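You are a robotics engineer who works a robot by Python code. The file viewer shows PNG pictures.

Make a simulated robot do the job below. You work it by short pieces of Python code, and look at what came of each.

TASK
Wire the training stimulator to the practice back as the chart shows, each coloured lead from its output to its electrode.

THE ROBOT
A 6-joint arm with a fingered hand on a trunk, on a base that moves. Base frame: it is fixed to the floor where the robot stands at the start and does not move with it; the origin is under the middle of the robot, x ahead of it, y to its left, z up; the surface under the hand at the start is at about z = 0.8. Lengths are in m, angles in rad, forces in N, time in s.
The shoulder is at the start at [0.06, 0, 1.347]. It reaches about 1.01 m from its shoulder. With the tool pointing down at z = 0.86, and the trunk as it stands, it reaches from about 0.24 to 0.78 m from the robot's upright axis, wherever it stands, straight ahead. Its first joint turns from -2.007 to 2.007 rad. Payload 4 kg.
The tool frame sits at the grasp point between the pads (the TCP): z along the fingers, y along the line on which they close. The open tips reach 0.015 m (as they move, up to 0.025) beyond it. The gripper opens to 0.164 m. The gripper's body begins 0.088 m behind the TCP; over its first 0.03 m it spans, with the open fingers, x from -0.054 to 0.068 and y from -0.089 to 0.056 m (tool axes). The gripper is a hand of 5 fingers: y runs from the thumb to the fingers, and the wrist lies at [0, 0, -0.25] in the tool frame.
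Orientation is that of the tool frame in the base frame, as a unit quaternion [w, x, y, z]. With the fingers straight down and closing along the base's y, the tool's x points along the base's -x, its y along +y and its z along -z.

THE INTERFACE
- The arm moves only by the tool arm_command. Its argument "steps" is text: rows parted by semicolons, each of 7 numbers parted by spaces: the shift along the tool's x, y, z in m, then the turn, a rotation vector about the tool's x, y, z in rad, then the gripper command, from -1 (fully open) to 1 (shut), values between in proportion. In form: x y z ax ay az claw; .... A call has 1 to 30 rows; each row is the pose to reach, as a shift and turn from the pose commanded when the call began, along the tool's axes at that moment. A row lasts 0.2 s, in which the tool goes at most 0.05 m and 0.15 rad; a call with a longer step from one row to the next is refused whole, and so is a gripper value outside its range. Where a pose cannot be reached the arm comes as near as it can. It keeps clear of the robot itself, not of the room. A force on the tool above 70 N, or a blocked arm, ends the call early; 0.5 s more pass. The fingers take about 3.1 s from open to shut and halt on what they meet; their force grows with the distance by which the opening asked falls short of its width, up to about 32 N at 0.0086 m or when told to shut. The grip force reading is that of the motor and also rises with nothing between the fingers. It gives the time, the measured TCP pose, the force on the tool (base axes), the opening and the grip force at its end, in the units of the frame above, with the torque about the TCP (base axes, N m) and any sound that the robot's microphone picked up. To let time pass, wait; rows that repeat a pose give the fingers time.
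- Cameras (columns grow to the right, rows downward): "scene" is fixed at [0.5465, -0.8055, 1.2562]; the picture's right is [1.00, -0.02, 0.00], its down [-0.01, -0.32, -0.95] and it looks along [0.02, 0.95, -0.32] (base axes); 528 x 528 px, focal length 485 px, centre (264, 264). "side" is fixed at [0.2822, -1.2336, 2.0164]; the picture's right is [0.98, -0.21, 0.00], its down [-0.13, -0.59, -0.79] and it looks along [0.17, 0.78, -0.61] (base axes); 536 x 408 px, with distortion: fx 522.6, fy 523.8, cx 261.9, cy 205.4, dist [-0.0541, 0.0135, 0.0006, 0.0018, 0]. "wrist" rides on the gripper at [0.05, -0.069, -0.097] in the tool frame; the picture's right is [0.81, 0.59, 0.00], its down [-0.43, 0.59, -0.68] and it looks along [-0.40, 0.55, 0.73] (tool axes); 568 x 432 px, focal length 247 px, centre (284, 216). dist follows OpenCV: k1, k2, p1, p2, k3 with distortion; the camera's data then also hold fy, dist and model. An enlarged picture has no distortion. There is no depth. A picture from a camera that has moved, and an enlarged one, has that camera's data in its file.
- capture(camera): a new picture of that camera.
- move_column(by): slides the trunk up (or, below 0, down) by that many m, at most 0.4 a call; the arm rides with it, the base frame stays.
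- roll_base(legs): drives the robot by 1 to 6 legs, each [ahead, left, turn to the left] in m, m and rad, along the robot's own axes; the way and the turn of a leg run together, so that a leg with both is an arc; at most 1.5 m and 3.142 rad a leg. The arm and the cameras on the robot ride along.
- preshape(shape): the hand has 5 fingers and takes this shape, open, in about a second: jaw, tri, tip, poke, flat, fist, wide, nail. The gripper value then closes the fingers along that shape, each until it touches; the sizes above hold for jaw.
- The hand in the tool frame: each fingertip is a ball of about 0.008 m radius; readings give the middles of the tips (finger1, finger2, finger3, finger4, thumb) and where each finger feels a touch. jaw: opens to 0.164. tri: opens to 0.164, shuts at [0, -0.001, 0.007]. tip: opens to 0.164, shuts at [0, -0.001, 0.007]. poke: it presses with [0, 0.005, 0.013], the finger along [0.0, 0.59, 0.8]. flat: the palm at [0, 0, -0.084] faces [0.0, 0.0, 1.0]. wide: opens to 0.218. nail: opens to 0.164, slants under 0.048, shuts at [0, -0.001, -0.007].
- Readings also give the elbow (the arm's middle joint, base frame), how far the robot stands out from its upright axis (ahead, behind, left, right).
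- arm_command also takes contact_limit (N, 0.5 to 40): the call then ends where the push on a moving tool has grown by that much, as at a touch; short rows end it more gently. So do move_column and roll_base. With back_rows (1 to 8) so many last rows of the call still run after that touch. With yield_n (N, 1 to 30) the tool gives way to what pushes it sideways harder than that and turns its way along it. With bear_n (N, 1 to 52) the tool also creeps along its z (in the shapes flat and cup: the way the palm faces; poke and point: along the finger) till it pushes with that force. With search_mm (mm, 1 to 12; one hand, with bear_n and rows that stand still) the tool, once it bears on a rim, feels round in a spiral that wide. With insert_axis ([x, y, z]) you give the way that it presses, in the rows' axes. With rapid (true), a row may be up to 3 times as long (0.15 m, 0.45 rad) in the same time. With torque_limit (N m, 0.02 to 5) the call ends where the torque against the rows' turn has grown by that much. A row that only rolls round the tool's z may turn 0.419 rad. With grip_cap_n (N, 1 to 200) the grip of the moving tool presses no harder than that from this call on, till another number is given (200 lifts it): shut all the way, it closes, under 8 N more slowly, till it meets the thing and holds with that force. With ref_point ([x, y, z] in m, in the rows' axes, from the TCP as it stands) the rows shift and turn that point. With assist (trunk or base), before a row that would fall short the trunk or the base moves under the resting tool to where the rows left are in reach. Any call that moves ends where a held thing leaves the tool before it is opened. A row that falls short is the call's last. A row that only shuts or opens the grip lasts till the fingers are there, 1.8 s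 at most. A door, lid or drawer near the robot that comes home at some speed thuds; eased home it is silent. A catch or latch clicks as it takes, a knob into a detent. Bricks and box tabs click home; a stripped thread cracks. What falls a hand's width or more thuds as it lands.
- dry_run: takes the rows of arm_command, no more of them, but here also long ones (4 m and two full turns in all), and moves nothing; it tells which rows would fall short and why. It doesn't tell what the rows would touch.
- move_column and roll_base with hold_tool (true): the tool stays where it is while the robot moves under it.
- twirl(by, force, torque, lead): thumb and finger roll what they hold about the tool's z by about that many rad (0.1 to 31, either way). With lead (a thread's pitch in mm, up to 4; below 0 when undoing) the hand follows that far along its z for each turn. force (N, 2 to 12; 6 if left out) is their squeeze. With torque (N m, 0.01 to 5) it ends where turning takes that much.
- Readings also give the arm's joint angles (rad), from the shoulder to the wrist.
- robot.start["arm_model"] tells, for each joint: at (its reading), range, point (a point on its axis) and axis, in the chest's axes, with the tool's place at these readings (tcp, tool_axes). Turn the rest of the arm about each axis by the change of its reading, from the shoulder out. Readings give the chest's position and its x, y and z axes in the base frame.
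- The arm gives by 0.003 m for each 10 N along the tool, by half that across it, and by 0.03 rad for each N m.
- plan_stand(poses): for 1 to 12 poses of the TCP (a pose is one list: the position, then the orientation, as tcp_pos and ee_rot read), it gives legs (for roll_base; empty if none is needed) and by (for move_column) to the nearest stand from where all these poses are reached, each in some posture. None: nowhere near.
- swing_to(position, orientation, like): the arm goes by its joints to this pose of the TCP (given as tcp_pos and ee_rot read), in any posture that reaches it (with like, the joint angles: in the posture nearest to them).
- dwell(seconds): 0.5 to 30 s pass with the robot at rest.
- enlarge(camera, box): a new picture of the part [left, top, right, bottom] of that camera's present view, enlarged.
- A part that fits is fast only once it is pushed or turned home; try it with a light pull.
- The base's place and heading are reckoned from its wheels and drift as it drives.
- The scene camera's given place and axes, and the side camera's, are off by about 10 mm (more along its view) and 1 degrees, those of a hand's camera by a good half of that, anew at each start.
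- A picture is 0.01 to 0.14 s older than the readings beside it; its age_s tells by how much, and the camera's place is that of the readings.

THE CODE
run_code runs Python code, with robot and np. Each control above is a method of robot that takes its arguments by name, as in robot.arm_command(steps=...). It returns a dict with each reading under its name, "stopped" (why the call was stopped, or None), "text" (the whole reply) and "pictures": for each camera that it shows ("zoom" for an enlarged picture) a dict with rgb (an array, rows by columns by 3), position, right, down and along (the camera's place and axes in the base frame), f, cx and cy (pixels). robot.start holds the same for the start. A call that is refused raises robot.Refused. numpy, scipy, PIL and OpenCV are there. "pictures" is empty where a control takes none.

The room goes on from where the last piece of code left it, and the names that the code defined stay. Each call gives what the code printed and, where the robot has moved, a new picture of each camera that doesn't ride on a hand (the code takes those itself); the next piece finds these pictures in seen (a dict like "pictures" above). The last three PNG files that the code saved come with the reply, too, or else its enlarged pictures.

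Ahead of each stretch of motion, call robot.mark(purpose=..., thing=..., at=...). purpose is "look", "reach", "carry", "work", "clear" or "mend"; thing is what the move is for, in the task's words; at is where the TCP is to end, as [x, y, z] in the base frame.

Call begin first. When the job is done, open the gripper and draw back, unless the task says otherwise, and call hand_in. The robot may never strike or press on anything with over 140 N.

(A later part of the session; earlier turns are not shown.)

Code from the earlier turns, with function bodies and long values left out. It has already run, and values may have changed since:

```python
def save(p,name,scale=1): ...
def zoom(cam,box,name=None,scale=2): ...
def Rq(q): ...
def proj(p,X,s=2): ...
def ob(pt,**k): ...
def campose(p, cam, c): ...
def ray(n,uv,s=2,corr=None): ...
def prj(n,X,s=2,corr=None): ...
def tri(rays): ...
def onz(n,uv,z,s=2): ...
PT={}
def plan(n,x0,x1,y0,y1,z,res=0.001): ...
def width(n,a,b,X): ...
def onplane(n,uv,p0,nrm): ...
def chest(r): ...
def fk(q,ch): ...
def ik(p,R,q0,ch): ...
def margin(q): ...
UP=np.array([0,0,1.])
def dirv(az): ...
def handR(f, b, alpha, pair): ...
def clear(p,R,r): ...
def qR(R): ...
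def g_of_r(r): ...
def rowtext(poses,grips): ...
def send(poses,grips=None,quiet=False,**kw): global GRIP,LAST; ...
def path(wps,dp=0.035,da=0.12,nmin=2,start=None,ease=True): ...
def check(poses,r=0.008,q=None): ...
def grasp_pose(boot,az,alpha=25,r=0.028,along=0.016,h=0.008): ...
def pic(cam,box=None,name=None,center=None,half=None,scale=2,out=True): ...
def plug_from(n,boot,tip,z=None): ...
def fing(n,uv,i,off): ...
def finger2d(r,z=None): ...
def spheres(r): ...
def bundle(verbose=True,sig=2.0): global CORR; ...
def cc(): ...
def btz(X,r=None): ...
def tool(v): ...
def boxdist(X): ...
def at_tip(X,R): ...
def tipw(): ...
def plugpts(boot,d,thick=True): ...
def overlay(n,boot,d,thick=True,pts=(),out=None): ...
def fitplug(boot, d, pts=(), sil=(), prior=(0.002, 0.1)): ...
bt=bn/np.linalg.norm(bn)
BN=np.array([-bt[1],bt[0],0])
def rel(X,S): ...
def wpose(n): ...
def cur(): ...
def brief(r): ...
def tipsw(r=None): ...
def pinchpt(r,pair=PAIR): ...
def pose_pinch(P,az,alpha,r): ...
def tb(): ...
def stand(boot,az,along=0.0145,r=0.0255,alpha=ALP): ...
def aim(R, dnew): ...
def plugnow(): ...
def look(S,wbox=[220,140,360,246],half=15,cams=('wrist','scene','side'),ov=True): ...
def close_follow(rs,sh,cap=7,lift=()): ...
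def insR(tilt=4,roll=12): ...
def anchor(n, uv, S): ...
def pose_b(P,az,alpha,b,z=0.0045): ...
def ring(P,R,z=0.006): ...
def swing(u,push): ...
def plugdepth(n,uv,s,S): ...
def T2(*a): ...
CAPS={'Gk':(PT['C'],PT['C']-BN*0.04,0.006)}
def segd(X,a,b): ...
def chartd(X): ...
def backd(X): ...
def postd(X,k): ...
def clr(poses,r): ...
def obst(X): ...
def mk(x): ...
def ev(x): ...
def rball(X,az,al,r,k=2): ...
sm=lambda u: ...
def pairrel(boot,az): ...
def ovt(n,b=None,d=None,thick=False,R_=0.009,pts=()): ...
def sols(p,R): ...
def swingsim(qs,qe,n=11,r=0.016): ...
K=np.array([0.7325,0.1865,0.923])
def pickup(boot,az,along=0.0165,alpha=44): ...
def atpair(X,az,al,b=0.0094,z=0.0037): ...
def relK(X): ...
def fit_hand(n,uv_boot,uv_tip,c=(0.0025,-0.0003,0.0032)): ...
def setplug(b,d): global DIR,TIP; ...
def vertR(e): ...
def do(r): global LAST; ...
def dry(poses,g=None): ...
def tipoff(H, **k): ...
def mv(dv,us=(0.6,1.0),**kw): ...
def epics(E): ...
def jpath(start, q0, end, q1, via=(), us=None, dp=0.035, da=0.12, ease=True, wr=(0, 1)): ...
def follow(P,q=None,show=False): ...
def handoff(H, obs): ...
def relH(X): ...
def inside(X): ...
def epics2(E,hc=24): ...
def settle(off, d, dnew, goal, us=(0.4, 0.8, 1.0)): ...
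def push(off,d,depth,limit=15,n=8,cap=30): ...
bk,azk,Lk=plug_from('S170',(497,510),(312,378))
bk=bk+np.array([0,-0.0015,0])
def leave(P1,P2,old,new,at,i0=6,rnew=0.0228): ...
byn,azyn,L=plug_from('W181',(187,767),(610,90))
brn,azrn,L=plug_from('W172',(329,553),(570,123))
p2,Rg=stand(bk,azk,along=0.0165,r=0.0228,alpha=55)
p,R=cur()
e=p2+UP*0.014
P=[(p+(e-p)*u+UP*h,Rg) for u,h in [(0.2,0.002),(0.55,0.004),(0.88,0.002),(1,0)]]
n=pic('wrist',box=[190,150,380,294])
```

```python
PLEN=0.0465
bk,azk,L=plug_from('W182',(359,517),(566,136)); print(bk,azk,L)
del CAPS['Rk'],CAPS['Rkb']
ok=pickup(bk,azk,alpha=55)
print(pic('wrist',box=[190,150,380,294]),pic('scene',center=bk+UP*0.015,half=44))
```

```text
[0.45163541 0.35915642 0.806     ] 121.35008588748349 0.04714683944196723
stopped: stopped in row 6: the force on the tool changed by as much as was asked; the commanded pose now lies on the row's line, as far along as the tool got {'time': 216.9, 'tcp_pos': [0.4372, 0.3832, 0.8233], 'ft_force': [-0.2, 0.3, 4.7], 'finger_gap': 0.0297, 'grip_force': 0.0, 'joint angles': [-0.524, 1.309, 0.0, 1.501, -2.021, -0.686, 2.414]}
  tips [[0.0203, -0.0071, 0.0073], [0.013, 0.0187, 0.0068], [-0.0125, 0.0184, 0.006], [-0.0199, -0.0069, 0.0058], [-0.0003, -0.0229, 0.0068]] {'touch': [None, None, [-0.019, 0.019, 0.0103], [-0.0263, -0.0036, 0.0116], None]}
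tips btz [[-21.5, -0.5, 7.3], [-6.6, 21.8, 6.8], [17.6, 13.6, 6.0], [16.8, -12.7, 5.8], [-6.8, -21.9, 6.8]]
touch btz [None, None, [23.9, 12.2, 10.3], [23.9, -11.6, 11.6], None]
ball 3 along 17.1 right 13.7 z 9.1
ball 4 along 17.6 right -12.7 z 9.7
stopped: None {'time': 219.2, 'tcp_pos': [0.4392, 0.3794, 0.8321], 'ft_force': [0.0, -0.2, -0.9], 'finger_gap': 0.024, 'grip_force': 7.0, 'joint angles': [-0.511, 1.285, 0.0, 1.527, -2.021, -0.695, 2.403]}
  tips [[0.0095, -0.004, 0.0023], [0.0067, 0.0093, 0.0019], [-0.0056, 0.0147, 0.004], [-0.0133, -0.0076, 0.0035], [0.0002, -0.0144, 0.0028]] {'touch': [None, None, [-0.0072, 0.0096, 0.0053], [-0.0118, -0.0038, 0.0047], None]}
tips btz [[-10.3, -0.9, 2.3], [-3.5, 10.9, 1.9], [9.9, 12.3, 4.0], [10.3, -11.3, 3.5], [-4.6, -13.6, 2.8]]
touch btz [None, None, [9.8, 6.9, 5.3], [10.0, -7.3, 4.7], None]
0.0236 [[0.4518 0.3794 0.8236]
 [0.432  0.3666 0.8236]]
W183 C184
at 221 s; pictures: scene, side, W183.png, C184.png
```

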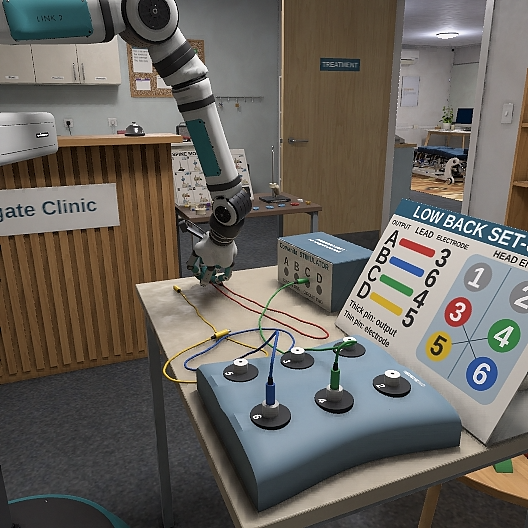

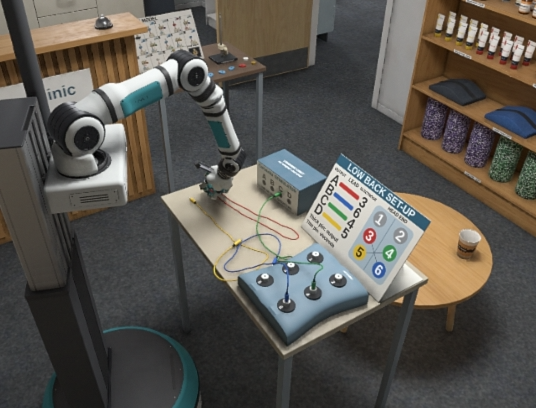

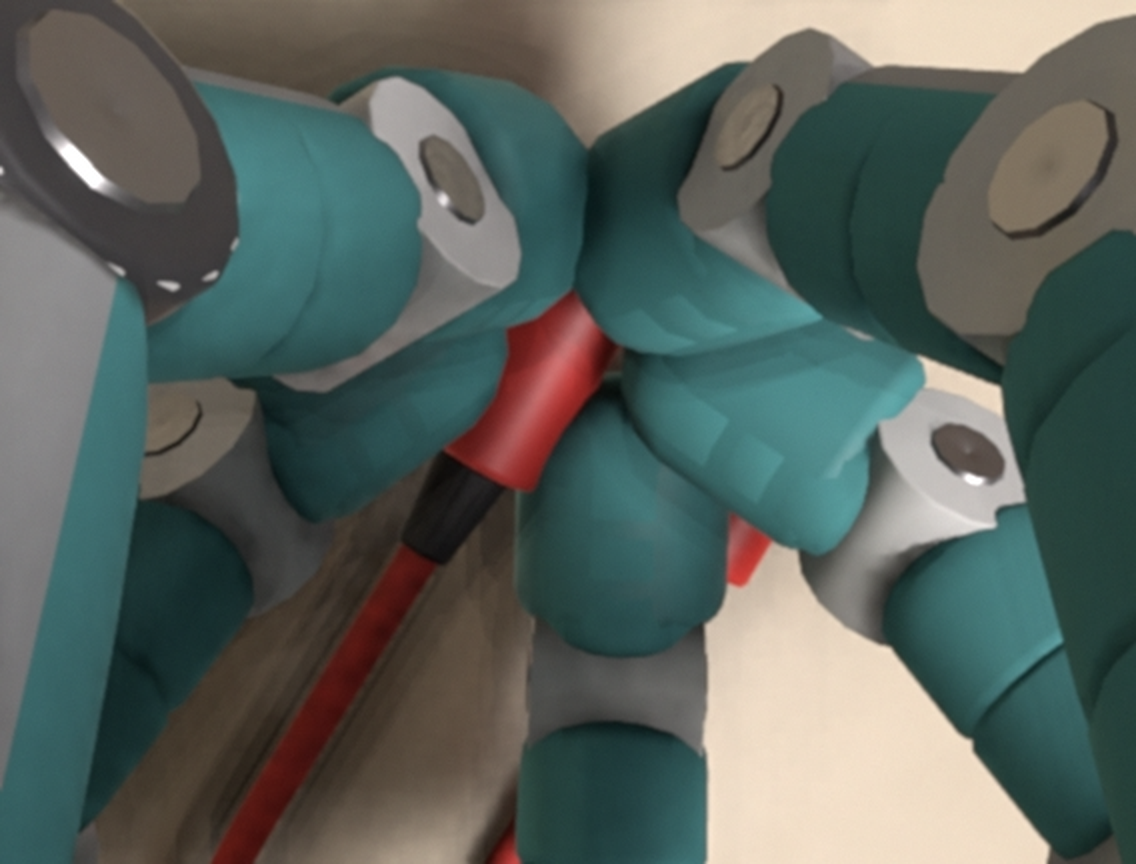

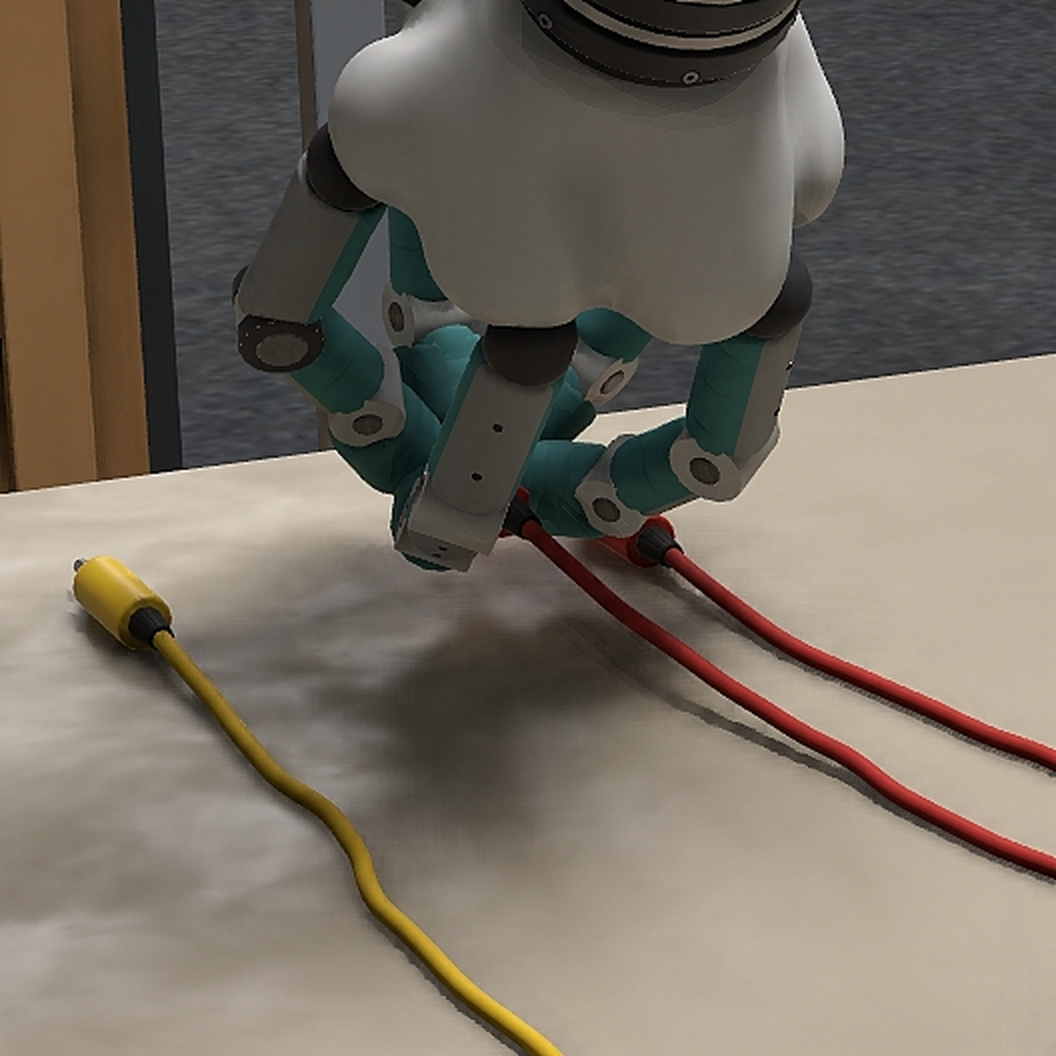

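```python
KL=np.array([0.6256,0.4093,0.922])
a=pic('scene',center=KL,half=22); s=pic('side',center=KL,half=18); print(a,s,prj(a,KL),prj(s,KL))
print(K,PT.get('K'),[k for k in PT])
AZL=25.7-45
for al in (50,44,29):
    p,R=atpair(KL+UP*0.02,AZL,al); print(al,p.round(3),[q.round(2) for q in sols(p,R)])
```

```text
C185 S186 [528.41638844 539.96551475] [542.07082875 399.92427696]
[0.7325 0.1865 0.923 ] None ['A', 'B', 'Bk', 'C', 'D', 'Gk', 'Gn', 'Rk', 'Rn', 'Yk', 'Yn', 'boxBR', 'boxTR', 'e1', 'e2', 'e3', 'e4', 'e5', 'e6', 't0_0', 't0_1', 't0_2', 't0_3', 't0_4', 'boxTL', 'boxTLb', 't1_1', 't1_2', 't1_3', 't1_4', 'Gkt', 'Gnt']
50 [0.63  0.408 0.951] [array([-0.84,  1.21,  0.  ,  1.26,  2.01, -0.72,  0.83]), array([-0.84,  1.21,  0.  ,  1.26, -1.13,  0.72, -2.32])]
44 [0.629 0.408 0.951] [array([-0.87,  1.24,  0.  ,  1.27,  1.87, -0.78,  0.97]), array([-0.87,  1.24,  0.  ,  1.27, -1.27,  0.78, -2.17])]
29 [0.627 0.409 0.952] [array([-0.93,  1.34,  0.  ,  1.23,  1.62, -0.99,  1.22]), array([-0.93,  1.34,  0.  ,  1.23, -1.52,  0.99, -1.93])]
at 224 s; pictures: C185.png, S186.png
```

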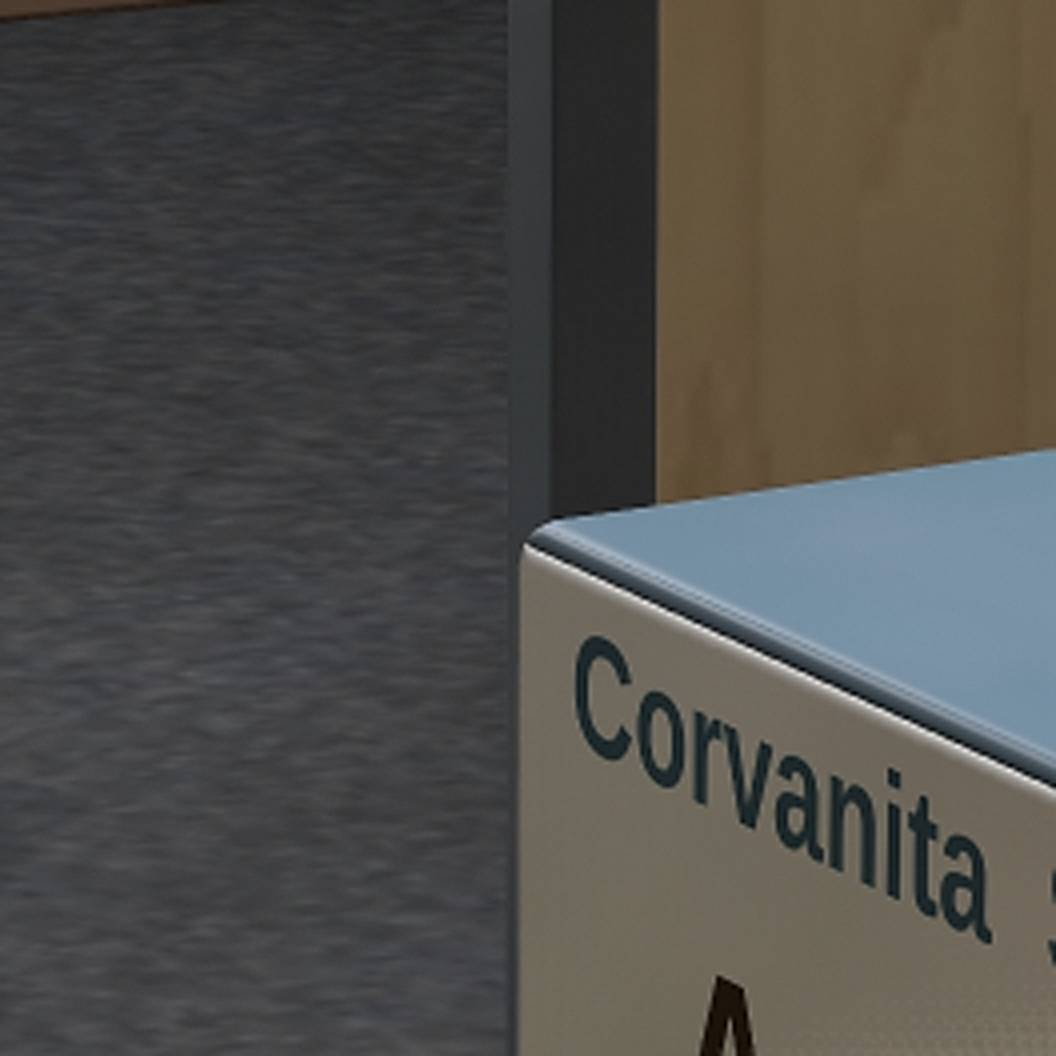

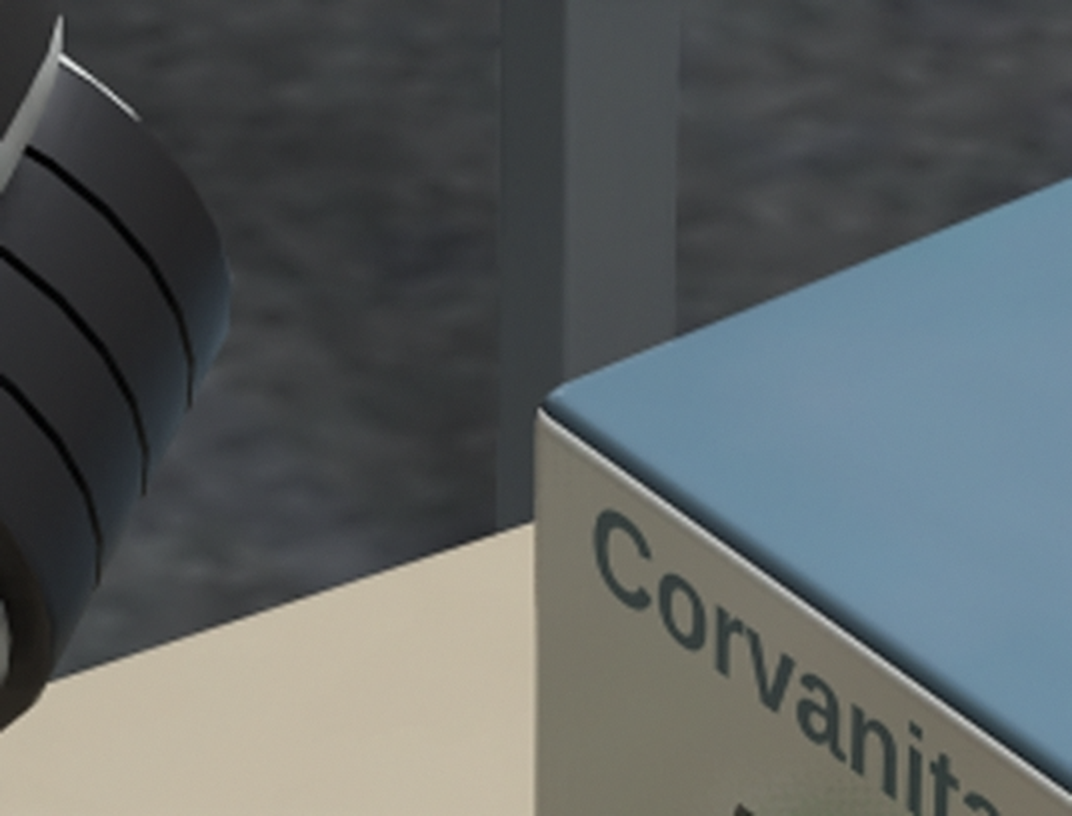

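```python
print(PT['boxTR'],PT['boxTL'],K-PT['boxTR'])
p,R=cur(); X0=p+R@tool([0.0094,0,0.0037]); print(X0)
dl=dirv(AZL); rl=dirv(AZL-90)
Xh=KL-dl*0.003+UP*0.022
W=[atpair(X0+[0.004,0.002,0.035],115,52),atpair(np.array([0.49,0.385,0.905]),80,43),atpair(np.array([0.545,0.400,0.945]),38,40),atpair(np.array([0.595,0.410,0.955]),0,47),atpair(Xh,AZL,53)]
P=path(W,dp=0.024,da=0.10); follow(P,show=True); clr(P,0.013); dry(P[:30])
```

```text
[0.73083776 0.18903421 0.92191333] [0.62557913 0.40933912 0.92148255] [ 0.00166224 -0.00253421  0.00108667]
[0.44126391 0.3732006  0.82403047]
[0.44  0.379 0.845] [-0.51  1.26  0.    1.54 -1.99 -0.7   2.41]
[0.442 0.38  0.865] [-0.5   1.22  0.    1.6  -1.92 -0.7   2.4 ]
[0.447 0.381 0.878] [-0.49  1.18  0.    1.65 -1.8  -0.69  2.36]
[0.454 0.382 0.887] [-0.49  1.16  0.    1.7  -1.66 -0.69  2.31]
[0.463 0.384 0.895] [-0.48  1.14  0.    1.74 -1.53 -0.68  2.26]
[0.471 0.385 0.901] [-0.48  1.12  0.    1.77 -1.39 -0.68  2.22]
[0.48  0.387 0.907] [-0.48  1.11  0.    1.8  -1.25 -0.69  2.17]
[0.489 0.388 0.913] [-0.49  1.1   0.    1.83 -1.11 -0.7   2.14]
[0.497 0.39  0.92 ] [-0.51  1.08  0.    1.87 -0.96 -0.7   2.09]
[0.505 0.392 0.927] [-0.53  1.06  0.    1.9  -0.8  -0.69  2.06]
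[0.513 0.394 0.934] [-0.56  1.05  0.    1.92 -0.64 -0.69  2.02]
[0.521 0.396 0.94 ] [-0.6   1.03  0.    1.93 -0.48 -0.68  1.99]
[0.529 0.398 0.946] [-0.63  1.02  0.    1.94 -0.31 -0.68  1.95]
[0.538 0.4   0.951] [-0.67  1.01  0.    1.94 -0.15 -0.67  1.91]
[0.546 0.402 0.954] [-0.7   1.01  0.    1.92  0.02 -0.66  1.87]
[0.554 0.403 0.956] [-0.73  1.01  0.    1.9   0.19 -0.62  1.83]
[0.562 0.405 0.959] [-0.76  1.01  0.    1.86  0.38 -0.58  1.76]
[0.57  0.406 0.96 ] [-0.79  1.01  0.    1.82  0.59 -0.54  1.65]
[0.578 0.408 0.962] [-0.81  1.02  0.    1.76  0.83 -0.52  1.52]
[0.586 0.409 0.963] [-0.83  1.03  0.    1.7   1.07 -0.51  1.37]
[0.594 0.41  0.964] [-0.84  1.05  0.    1.63  1.32 -0.52  1.22]
[0.602 0.41  0.964] [-0.85  1.08  0.    1.55  1.54 -0.55  1.07]
[0.61  0.41  0.962] [-0.84  1.11  0.    1.47  1.75 -0.58  0.94]
[0.619 0.409 0.958] [-0.84  1.15  0.    1.37  1.93 -0.63  0.84]
[0.625 0.409 0.954] [-0.83  1.18  0.    1.3   2.04 -0.67  0.77]
[0.628 0.409 0.953] [-0.83  1.2   0.    1.26  2.09 -0.7   0.75]
rows 26 margin 0.59 step 0.25 [-0.83  1.2   0.    1.26  2.09 -0.7   0.75]
{'box': (np.float64(9.4), 25), 'table': (np.float64(26.7), 0), 'Rn': (np.float64(23.2), 0), 'Rnb': (np.float64(26.2), 0)}
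every row is in reach
fingertips at the last pose, as now bent (base frame): [[0.638, 0.407, 0.957], [0.629, 0.398, 0.953], [0.62, 0.401, 0.943], [0.627, 0.423, 0.943], [0.638, 0.421, 0.952]]
at 226 s; pictures: scene, side
```

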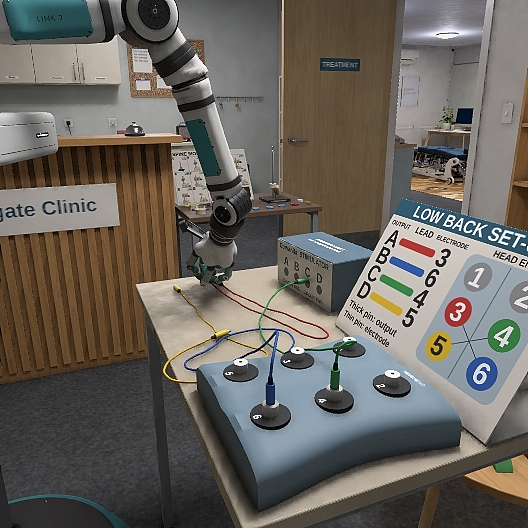

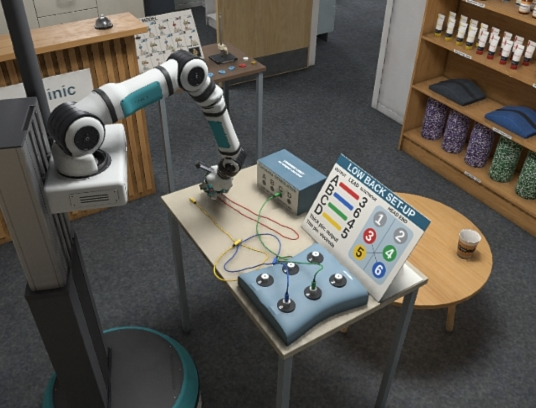

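```python
robot.mark(purpose='carry',thing='red lead, thick plug',at=P[-1][0].round(3).tolist())
send(P); tb()
w=pic('wrist',box=[160,110,400,292]); a=pic('scene',center=KL+UP*0.02,half=30); s=pic('side',center=KL+UP*0.02,half=26); print(w,a,s,prj(w,KL))
```

```text
stopped: None {'time': 231.5, 'tcp_pos': [0.6288, 0.4106, 0.9531], 'ft_force': [0.5, -0.2, -0.9], 'finger_gap': 0.0239, 'grip_force': 7.0, 'joint angles': [-0.82, 1.18, 0.0, 1.285, 2.096, -0.688, 0.744]}
  tips [[0.0095, -0.004, 0.0023], [0.0067, 0.0093, 0.0019], [-0.0056, 0.0147, 0.004], [-0.0133, -0.0076, 0.0035], [0.0002, -0.0144, 0.0028]] {'touch': [None, None, [-0.0078, 0.0104, 0.0045], [-0.0118, -0.0025, 0.0044], None]}
tips btz [[-10.3, -0.9, 2.3], [-3.5, 10.9, 1.9], [9.9, 12.3, 4.0], [10.3, -11.3, 3.5], [-4.6, -13.6, 2.8]]
touch btz [None, None, [10.6, 7.5, 4.5], [10.4, -6.0, 4.4], None]
W187 C188 S189 [504.79806049 472.59508849]
at 233 s; pictures: scene, side, W187.png, C188.png, S189.png
```

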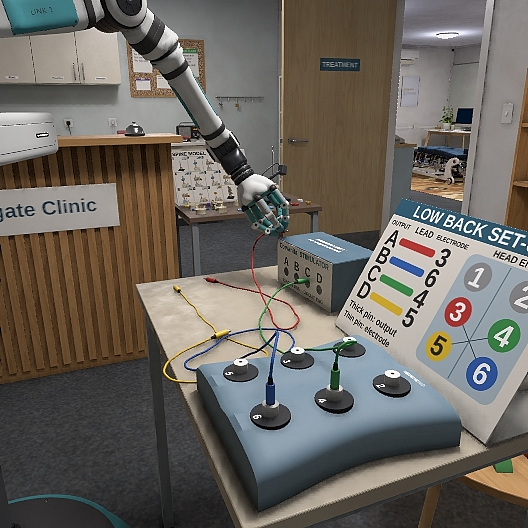

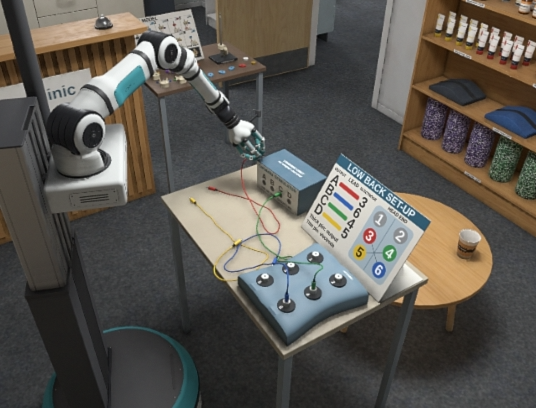

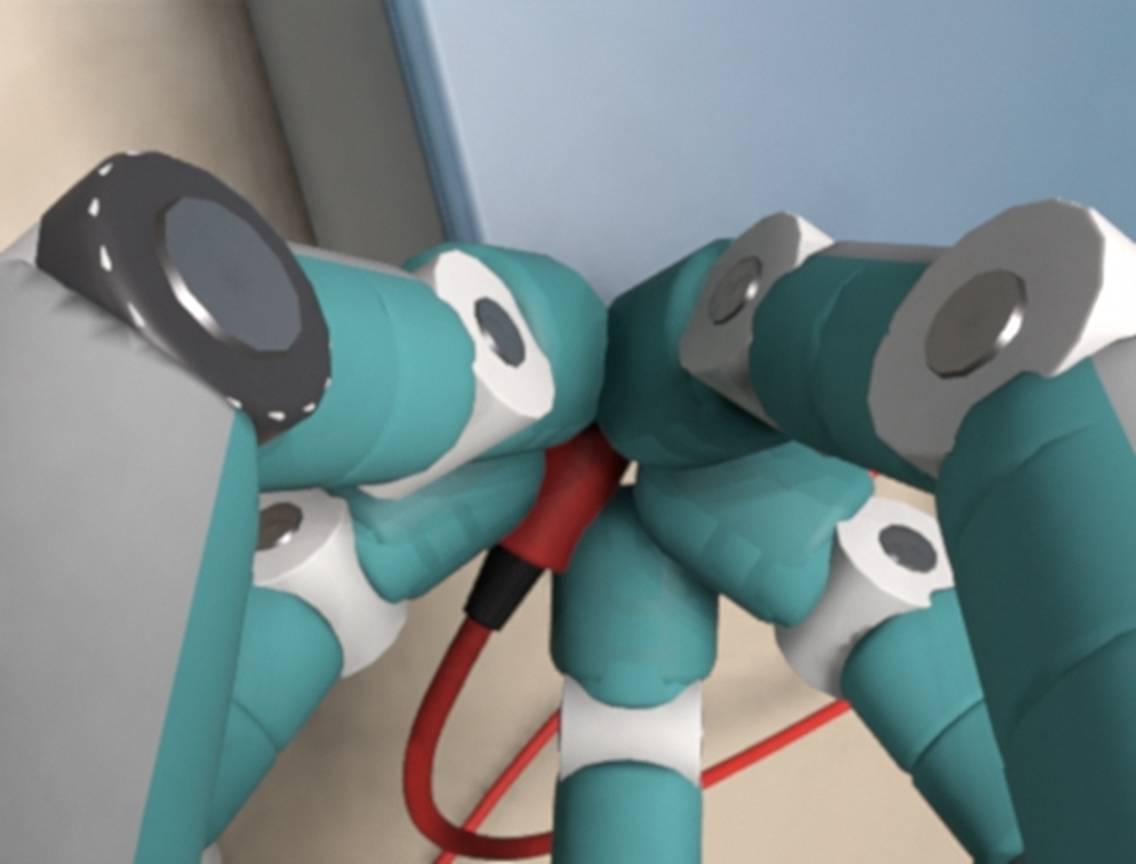

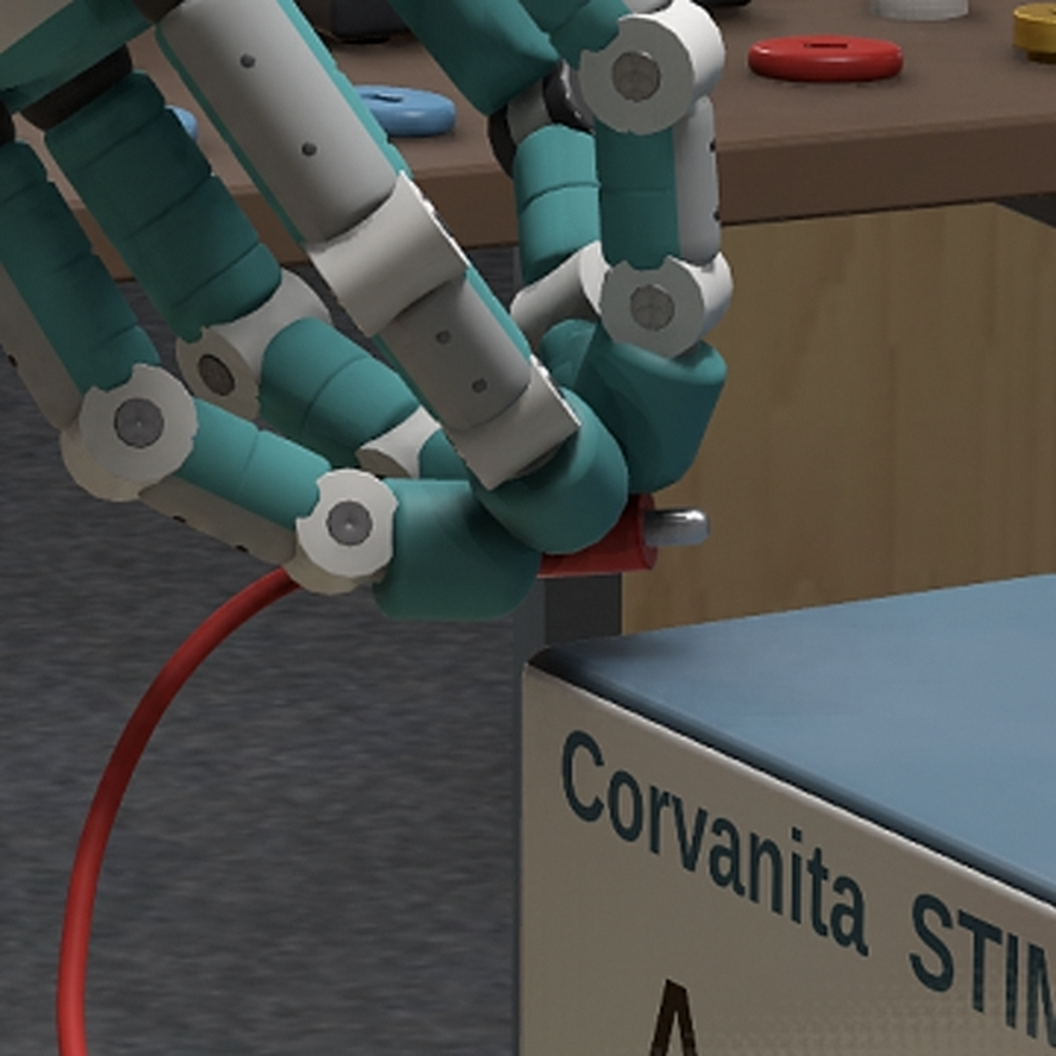

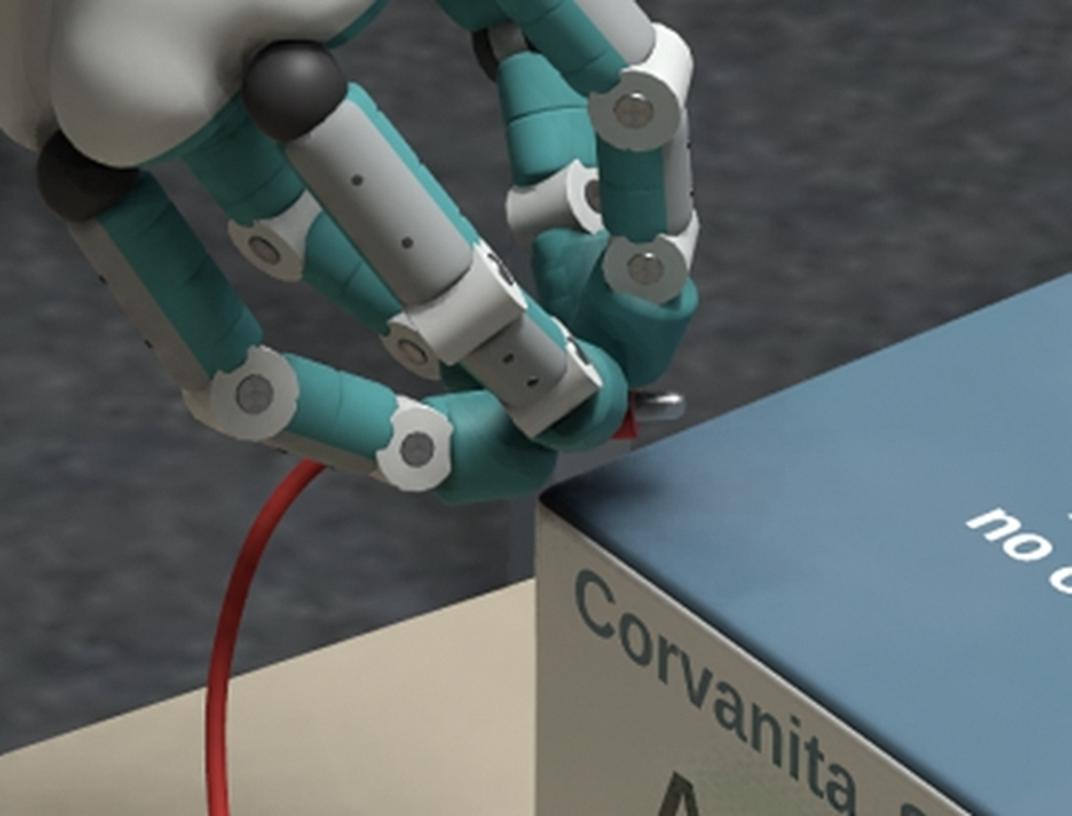

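```python
for uv in [(385,0),(447,240)]:
    X=onz('W187',uv,0.919); print('side edge',X.round(4),'bt off',((X-KL)@bt*1e3).round(1),'BN off',((X-KL)@BN*1e3).round(1))
for uv in [(245,0),(312,240)]:
    X=onz('W187',uv,0.80); print('foot edge',X.round(4),'bt off',((X-KL)@bt*1e3).round(1),'BN off',((X-KL)@BN*1e3).round(1))
Tt=T2(('C188',(708,526)),('S189',(686,405))); print('tip by fixed cams',Tt.round(4),btz(Tt).round(4))
b,d=fit_hand('W187',(482,618),(482,618),c=(0.0104,0.0006,0.004)) if False else (None,None)
p,R=cur(); C=p+R@tool([0.0104,0.0006,0.004]); o,e=ray('W187',(482,618))
for s in np.arange(0.105,0.125,0.003):
    bb=o+e*s; dd=(C-bb); L=np.linalg.norm(dd); dd/=L; T=bb+dd*PLEN
    print(round(s,3),'grip at %.4f'%L,dd.round(2),T.round(4),prj('C188',T).round(0),prj('S189',T).round(0))
ovt('C188',pts=[KL]); ovt('S189',pts=[KL])
print('pair',(np.array([(C-KL)@dl,(C-KL)@rl,(C-KL)[2]])*1e3).round(1))
```

```text
side edge [0.6804 0.434  0.919 ] bt off 1.5 BN off 60.1
side edge [0.6539 0.4215 0.919 ] bt off 1.3 BN off 30.8
foot edge [0.7024 0.4443 0.8   ] bt off 1.8 BN off 84.4
foot edge [0.6567 0.4232 0.8   ] bt off 1.0 BN off 34.1
tip by fixed cams [0.6513 0.4005 0.9442] [-0.0138 -0.0003  0.0195]
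0.105 grip at 0.0347 [ 0.17 -0.47 -0.87] [0.6259 0.4037 0.932 ] [533. 604.] [549. 465.]
0.108 grip at 0.0320 [ 0.2  -0.48 -0.86] [0.6268 0.4023 0.9298] [540. 621.] [555. 478.]
0.111 grip at 0.0294 [ 0.24 -0.49 -0.84] [0.6281 0.4008 0.9279] [549. 636.] [563. 491.]
0.114 grip at 0.0268 [ 0.29 -0.5  -0.81] [0.6297 0.3993 0.9262] [560. 649.] [573. 502.]
0.117 grip at 0.0243 [ 0.35 -0.51 -0.78] [0.6317 0.3978 0.9249] [575. 661.] [585. 511.]
0.12 grip at 0.0220 [ 0.42 -0.53 -0.74] [0.6342 0.3963 0.9241] [592. 668.] [600. 517.]
0.123 grip at 0.0199 [ 0.5  -0.54 -0.68] [0.6372 0.3948 0.9242] [614. 670.] [617. 520.]
pair [-1.6  0.7 20.3]
at 235 s; pictures: C188_t.png, S189_t.png
```

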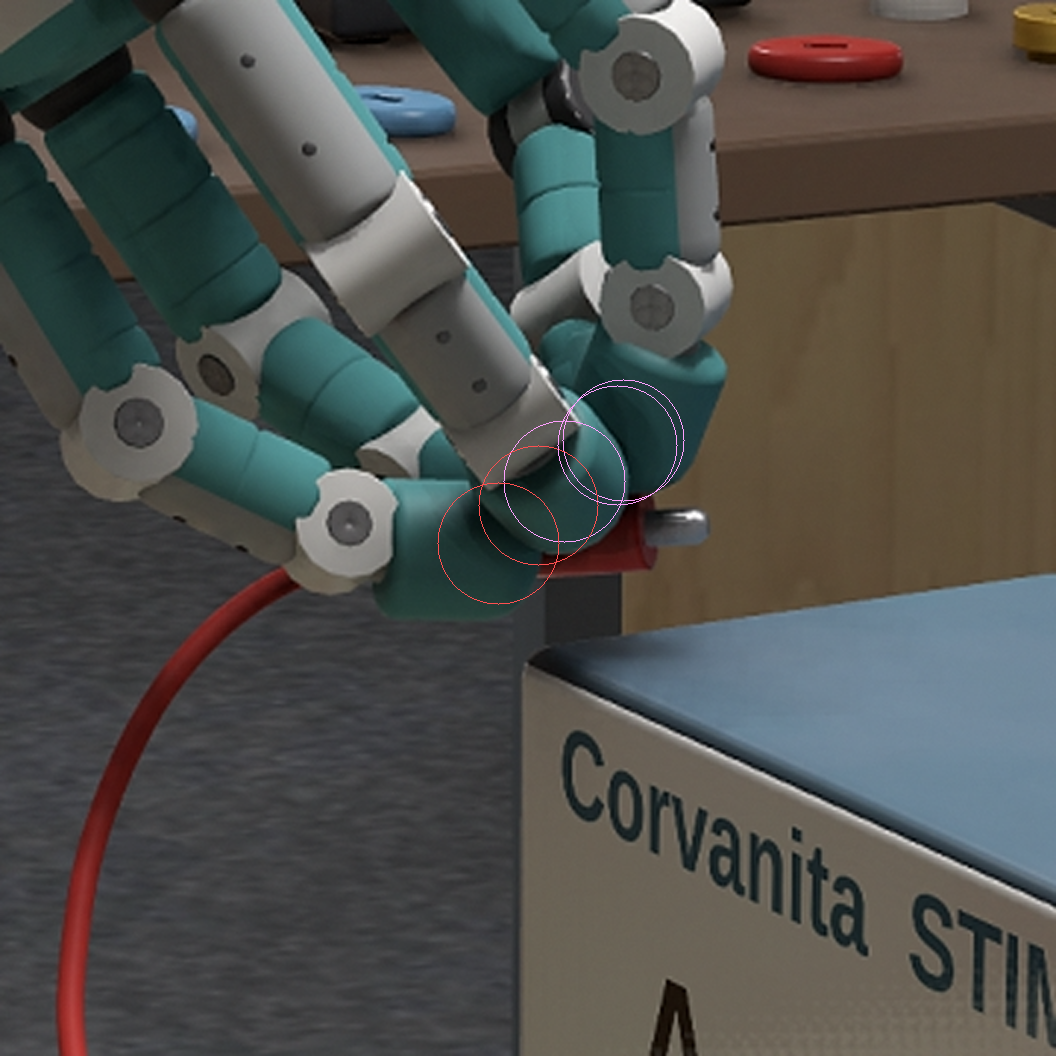

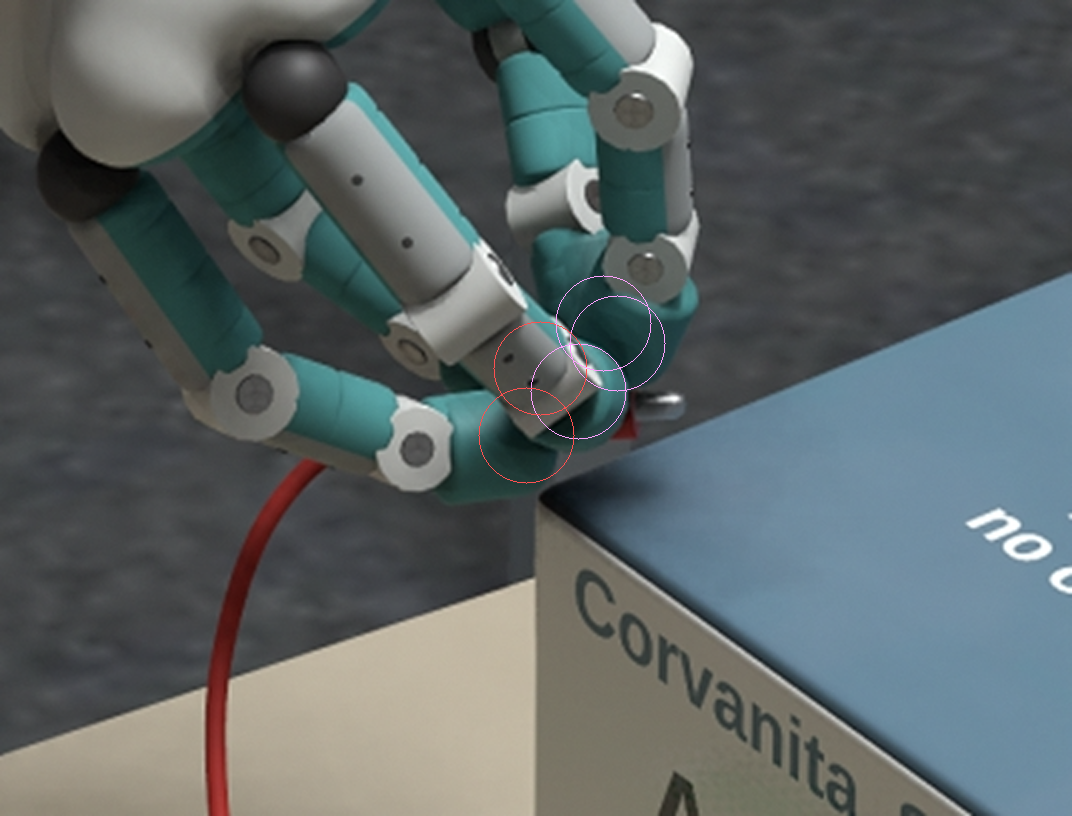

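```python
KLh=KL+bt*0.0013+np.array([0.0008,0,0.0003])
def transfer(X,az,rows,limit=10):
    d=dirv(az); P=[atpair(X+d*x*1e-3+UP*y*1e-3,az,al) for x,y,al in rows]; follow(P)
    send(P,contact_limit=limit); tb(); p,R=cur(); C=p+R@tool([0.0094,0,0.0037])
    print('pair',(np.array([(C-X)@d,(C-X)@dirv(az-90),(C-X)[2]])*1e3).round(1))
robot.mark(purpose='carry',thing='red lead, thick plug',at=atpair(KLh,AZL,31)[0].round(3).tolist())
transfer(KLh,AZL,[(-3.5,12,52),(-3.5,8,49),(-3.5,4.5,44.5),(-3.7,2,40),(-4,0.2,35),(-4.3,-1,31)])
w=pic('wrist',box=[160,110,400,292]); a=pic('scene',center=KL+UP*0.01,half=24); print(w,a)
```

```text
rows 6 margin 0.45 step 0.11 [-0.93  1.37  0.    1.2   1.65 -0.96  1.21]
stopped: None {'time': 237.8, 'tcp_pos': [0.6222, 0.409, 0.9334], 'ft_force': [-1.8, -0.9, 4.0], 'finger_gap': 0.0224, 'grip_force': 6.9, 'joint angles': [-0.927, 1.349, 0.0, 1.236, 1.634, -0.96, 1.227]}
  tips [[0.013, -0.0046, 0.0038], [0.0076, 0.0088, 0.0034], [-0.005, 0.0129, 0.0036], [-0.0123, -0.0071, 0.0043], [-0.0001, -0.0135, 0.0044]] {'touch': [[0.0089, -0.0028, 0.0072], [0.0039, 0.0045, 0.0038], [-0.0052, 0.0085, 0.0076], [-0.0079, -0.0039, 0.0063], None]}
tips btz [[-13.8, -0.4, 3.8], [-4.5, 10.7, 3.4], [8.7, 10.7, 3.6], [9.5, -10.6, 4.3], [-4.1, -12.9, 4.4]]
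touch btz [[-9.3, 0.1, 7.2], [-2.3, 5.5, 3.8], [7.6, 6.5, 7.6], [6.3, -6.2, 6.3], None]
pair [-5.2 -1.4  0.5]
W190 C191
at 238 s; pictures: scene, side, W190.png, C191.png
```

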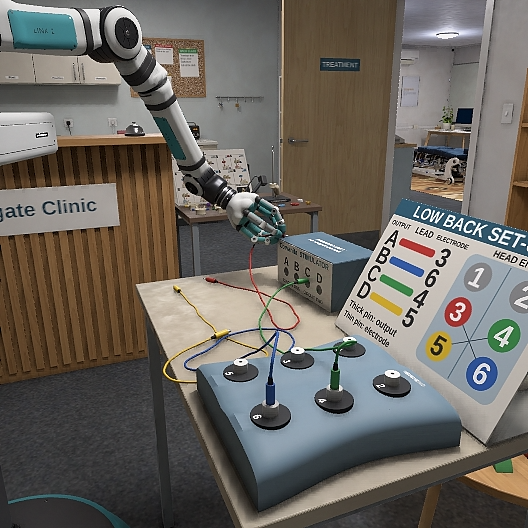

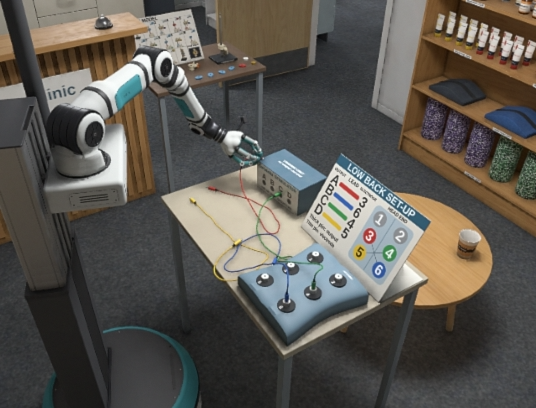

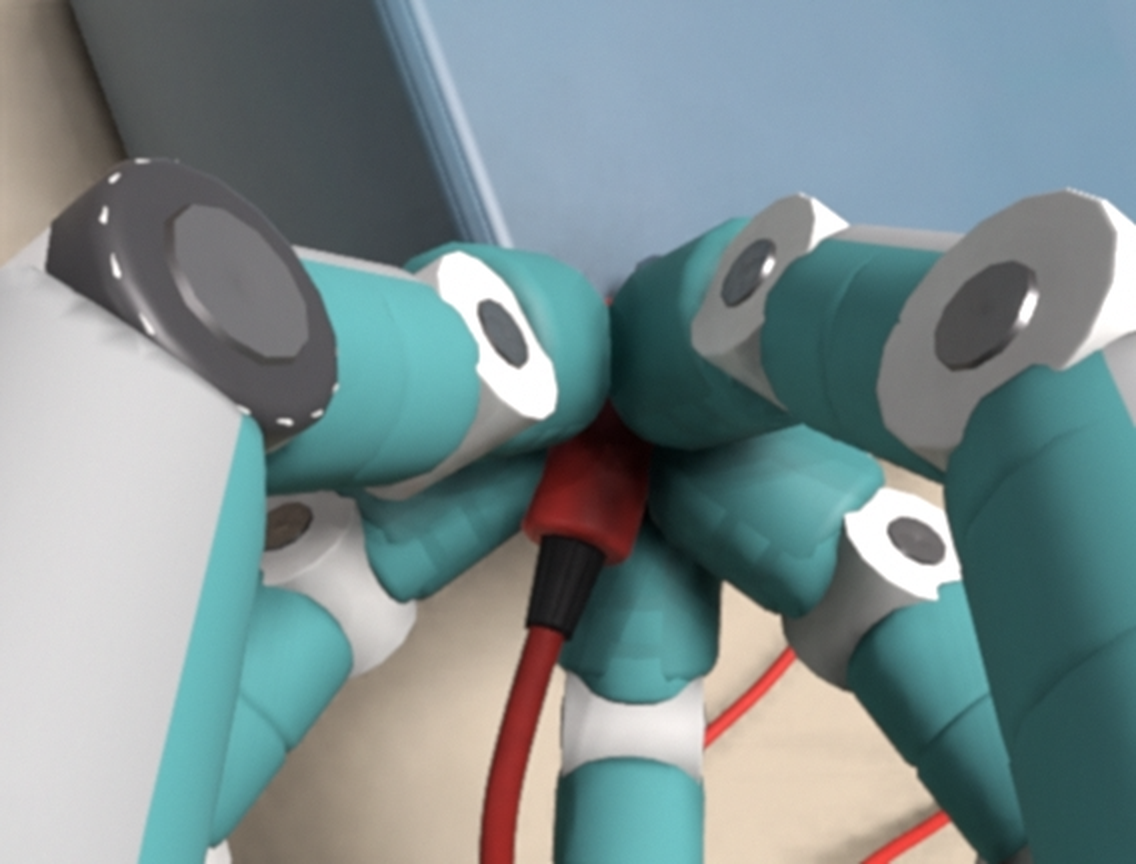

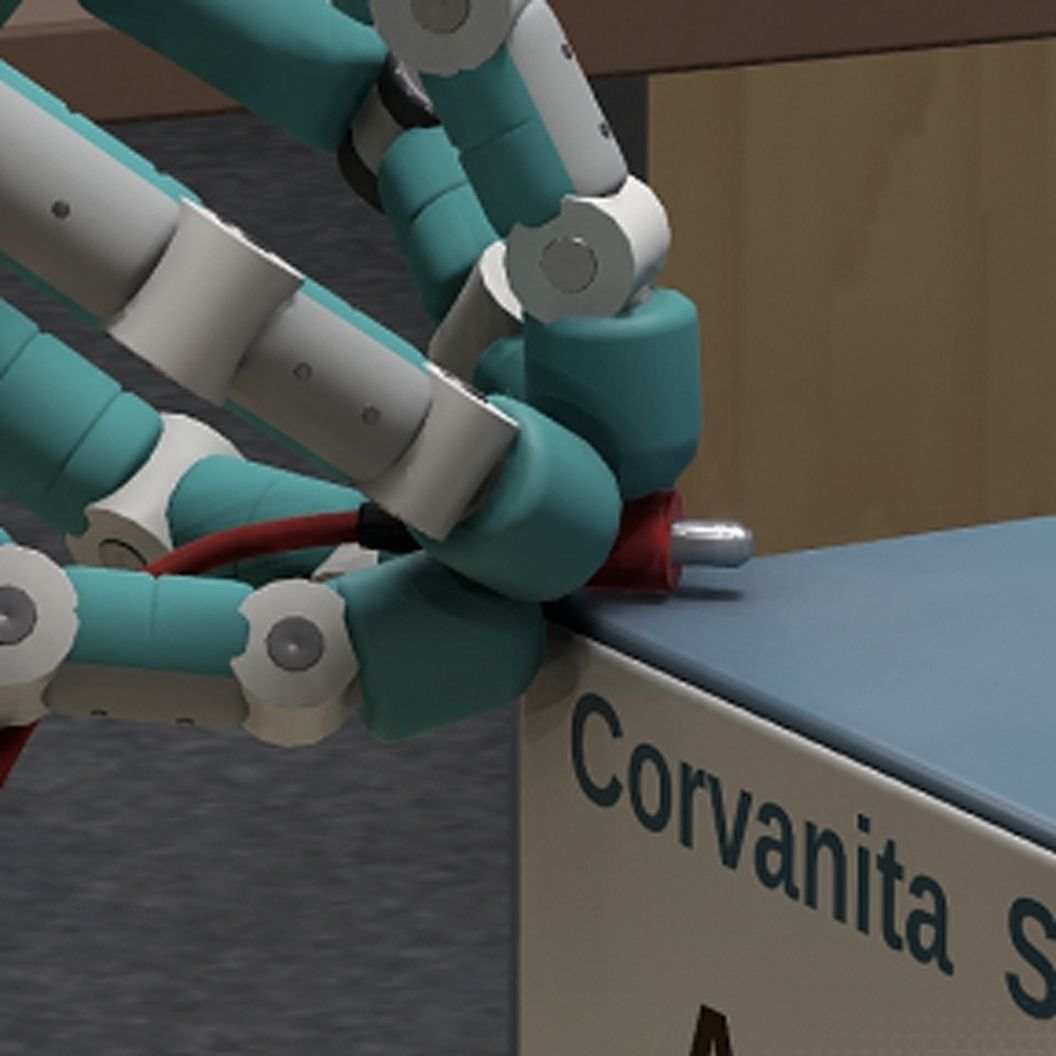

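```python
p,R=cur(); send([(p,R)],[1.0],grip_cap_n=16); tb()
w=pic('wrist',box=[190,130,380,274]); a=pic('scene',center=KL+UP*0.01,half=24); s=pic('side',center=KL+UP*0.01,half=20); print(w,a,s)
```

```text
stopped: None {'time': 238.5, 'tcp_pos': [0.6216, 0.4115, 0.9335], 'ft_force': [-3.4, 0.2, 4.4], 'finger_gap': 0.0205, 'grip_force': 15.8, 'joint angles': [-0.929, 1.349, 0.0, 1.237, 1.632, -0.962, 1.23]}
  tips [[0.0123, -0.0048, 0.0035], [0.0065, 0.0078, 0.0035], [-0.005, 0.0129, 0.0036], [-0.0119, -0.0057, 0.0042], [0.0003, -0.0116, 0.0033]] {'mean force': [-1.61, -0.21, 4.32], 'touch': [[0.0087, -0.003, 0.0106], [0.0042, 0.0047, 0.0043], [-0.0058, 0.0077, 0.0065], [-0.0079, -0.0041, 0.0049], [-0.0014, -0.0067, 0.004]]}
tips btz [[-13.2, -0.8, 3.5], [-3.8, 9.4, 3.5], [8.7, 10.7, 3.6], [9.6, -9.1, 4.2], [-3.9, -10.9, 3.3]]
touch btz [[-9.2, -0.2, 10.6], [-2.5, 5.8, 4.3], [7.9, 5.5, 6.5], [6.2, -6.3, 4.9], [-0.7, -6.8, 4.0]]
W192 C193 S194
at 238 s; pictures: scene, side, W192.png, C193.png, S194.png
```

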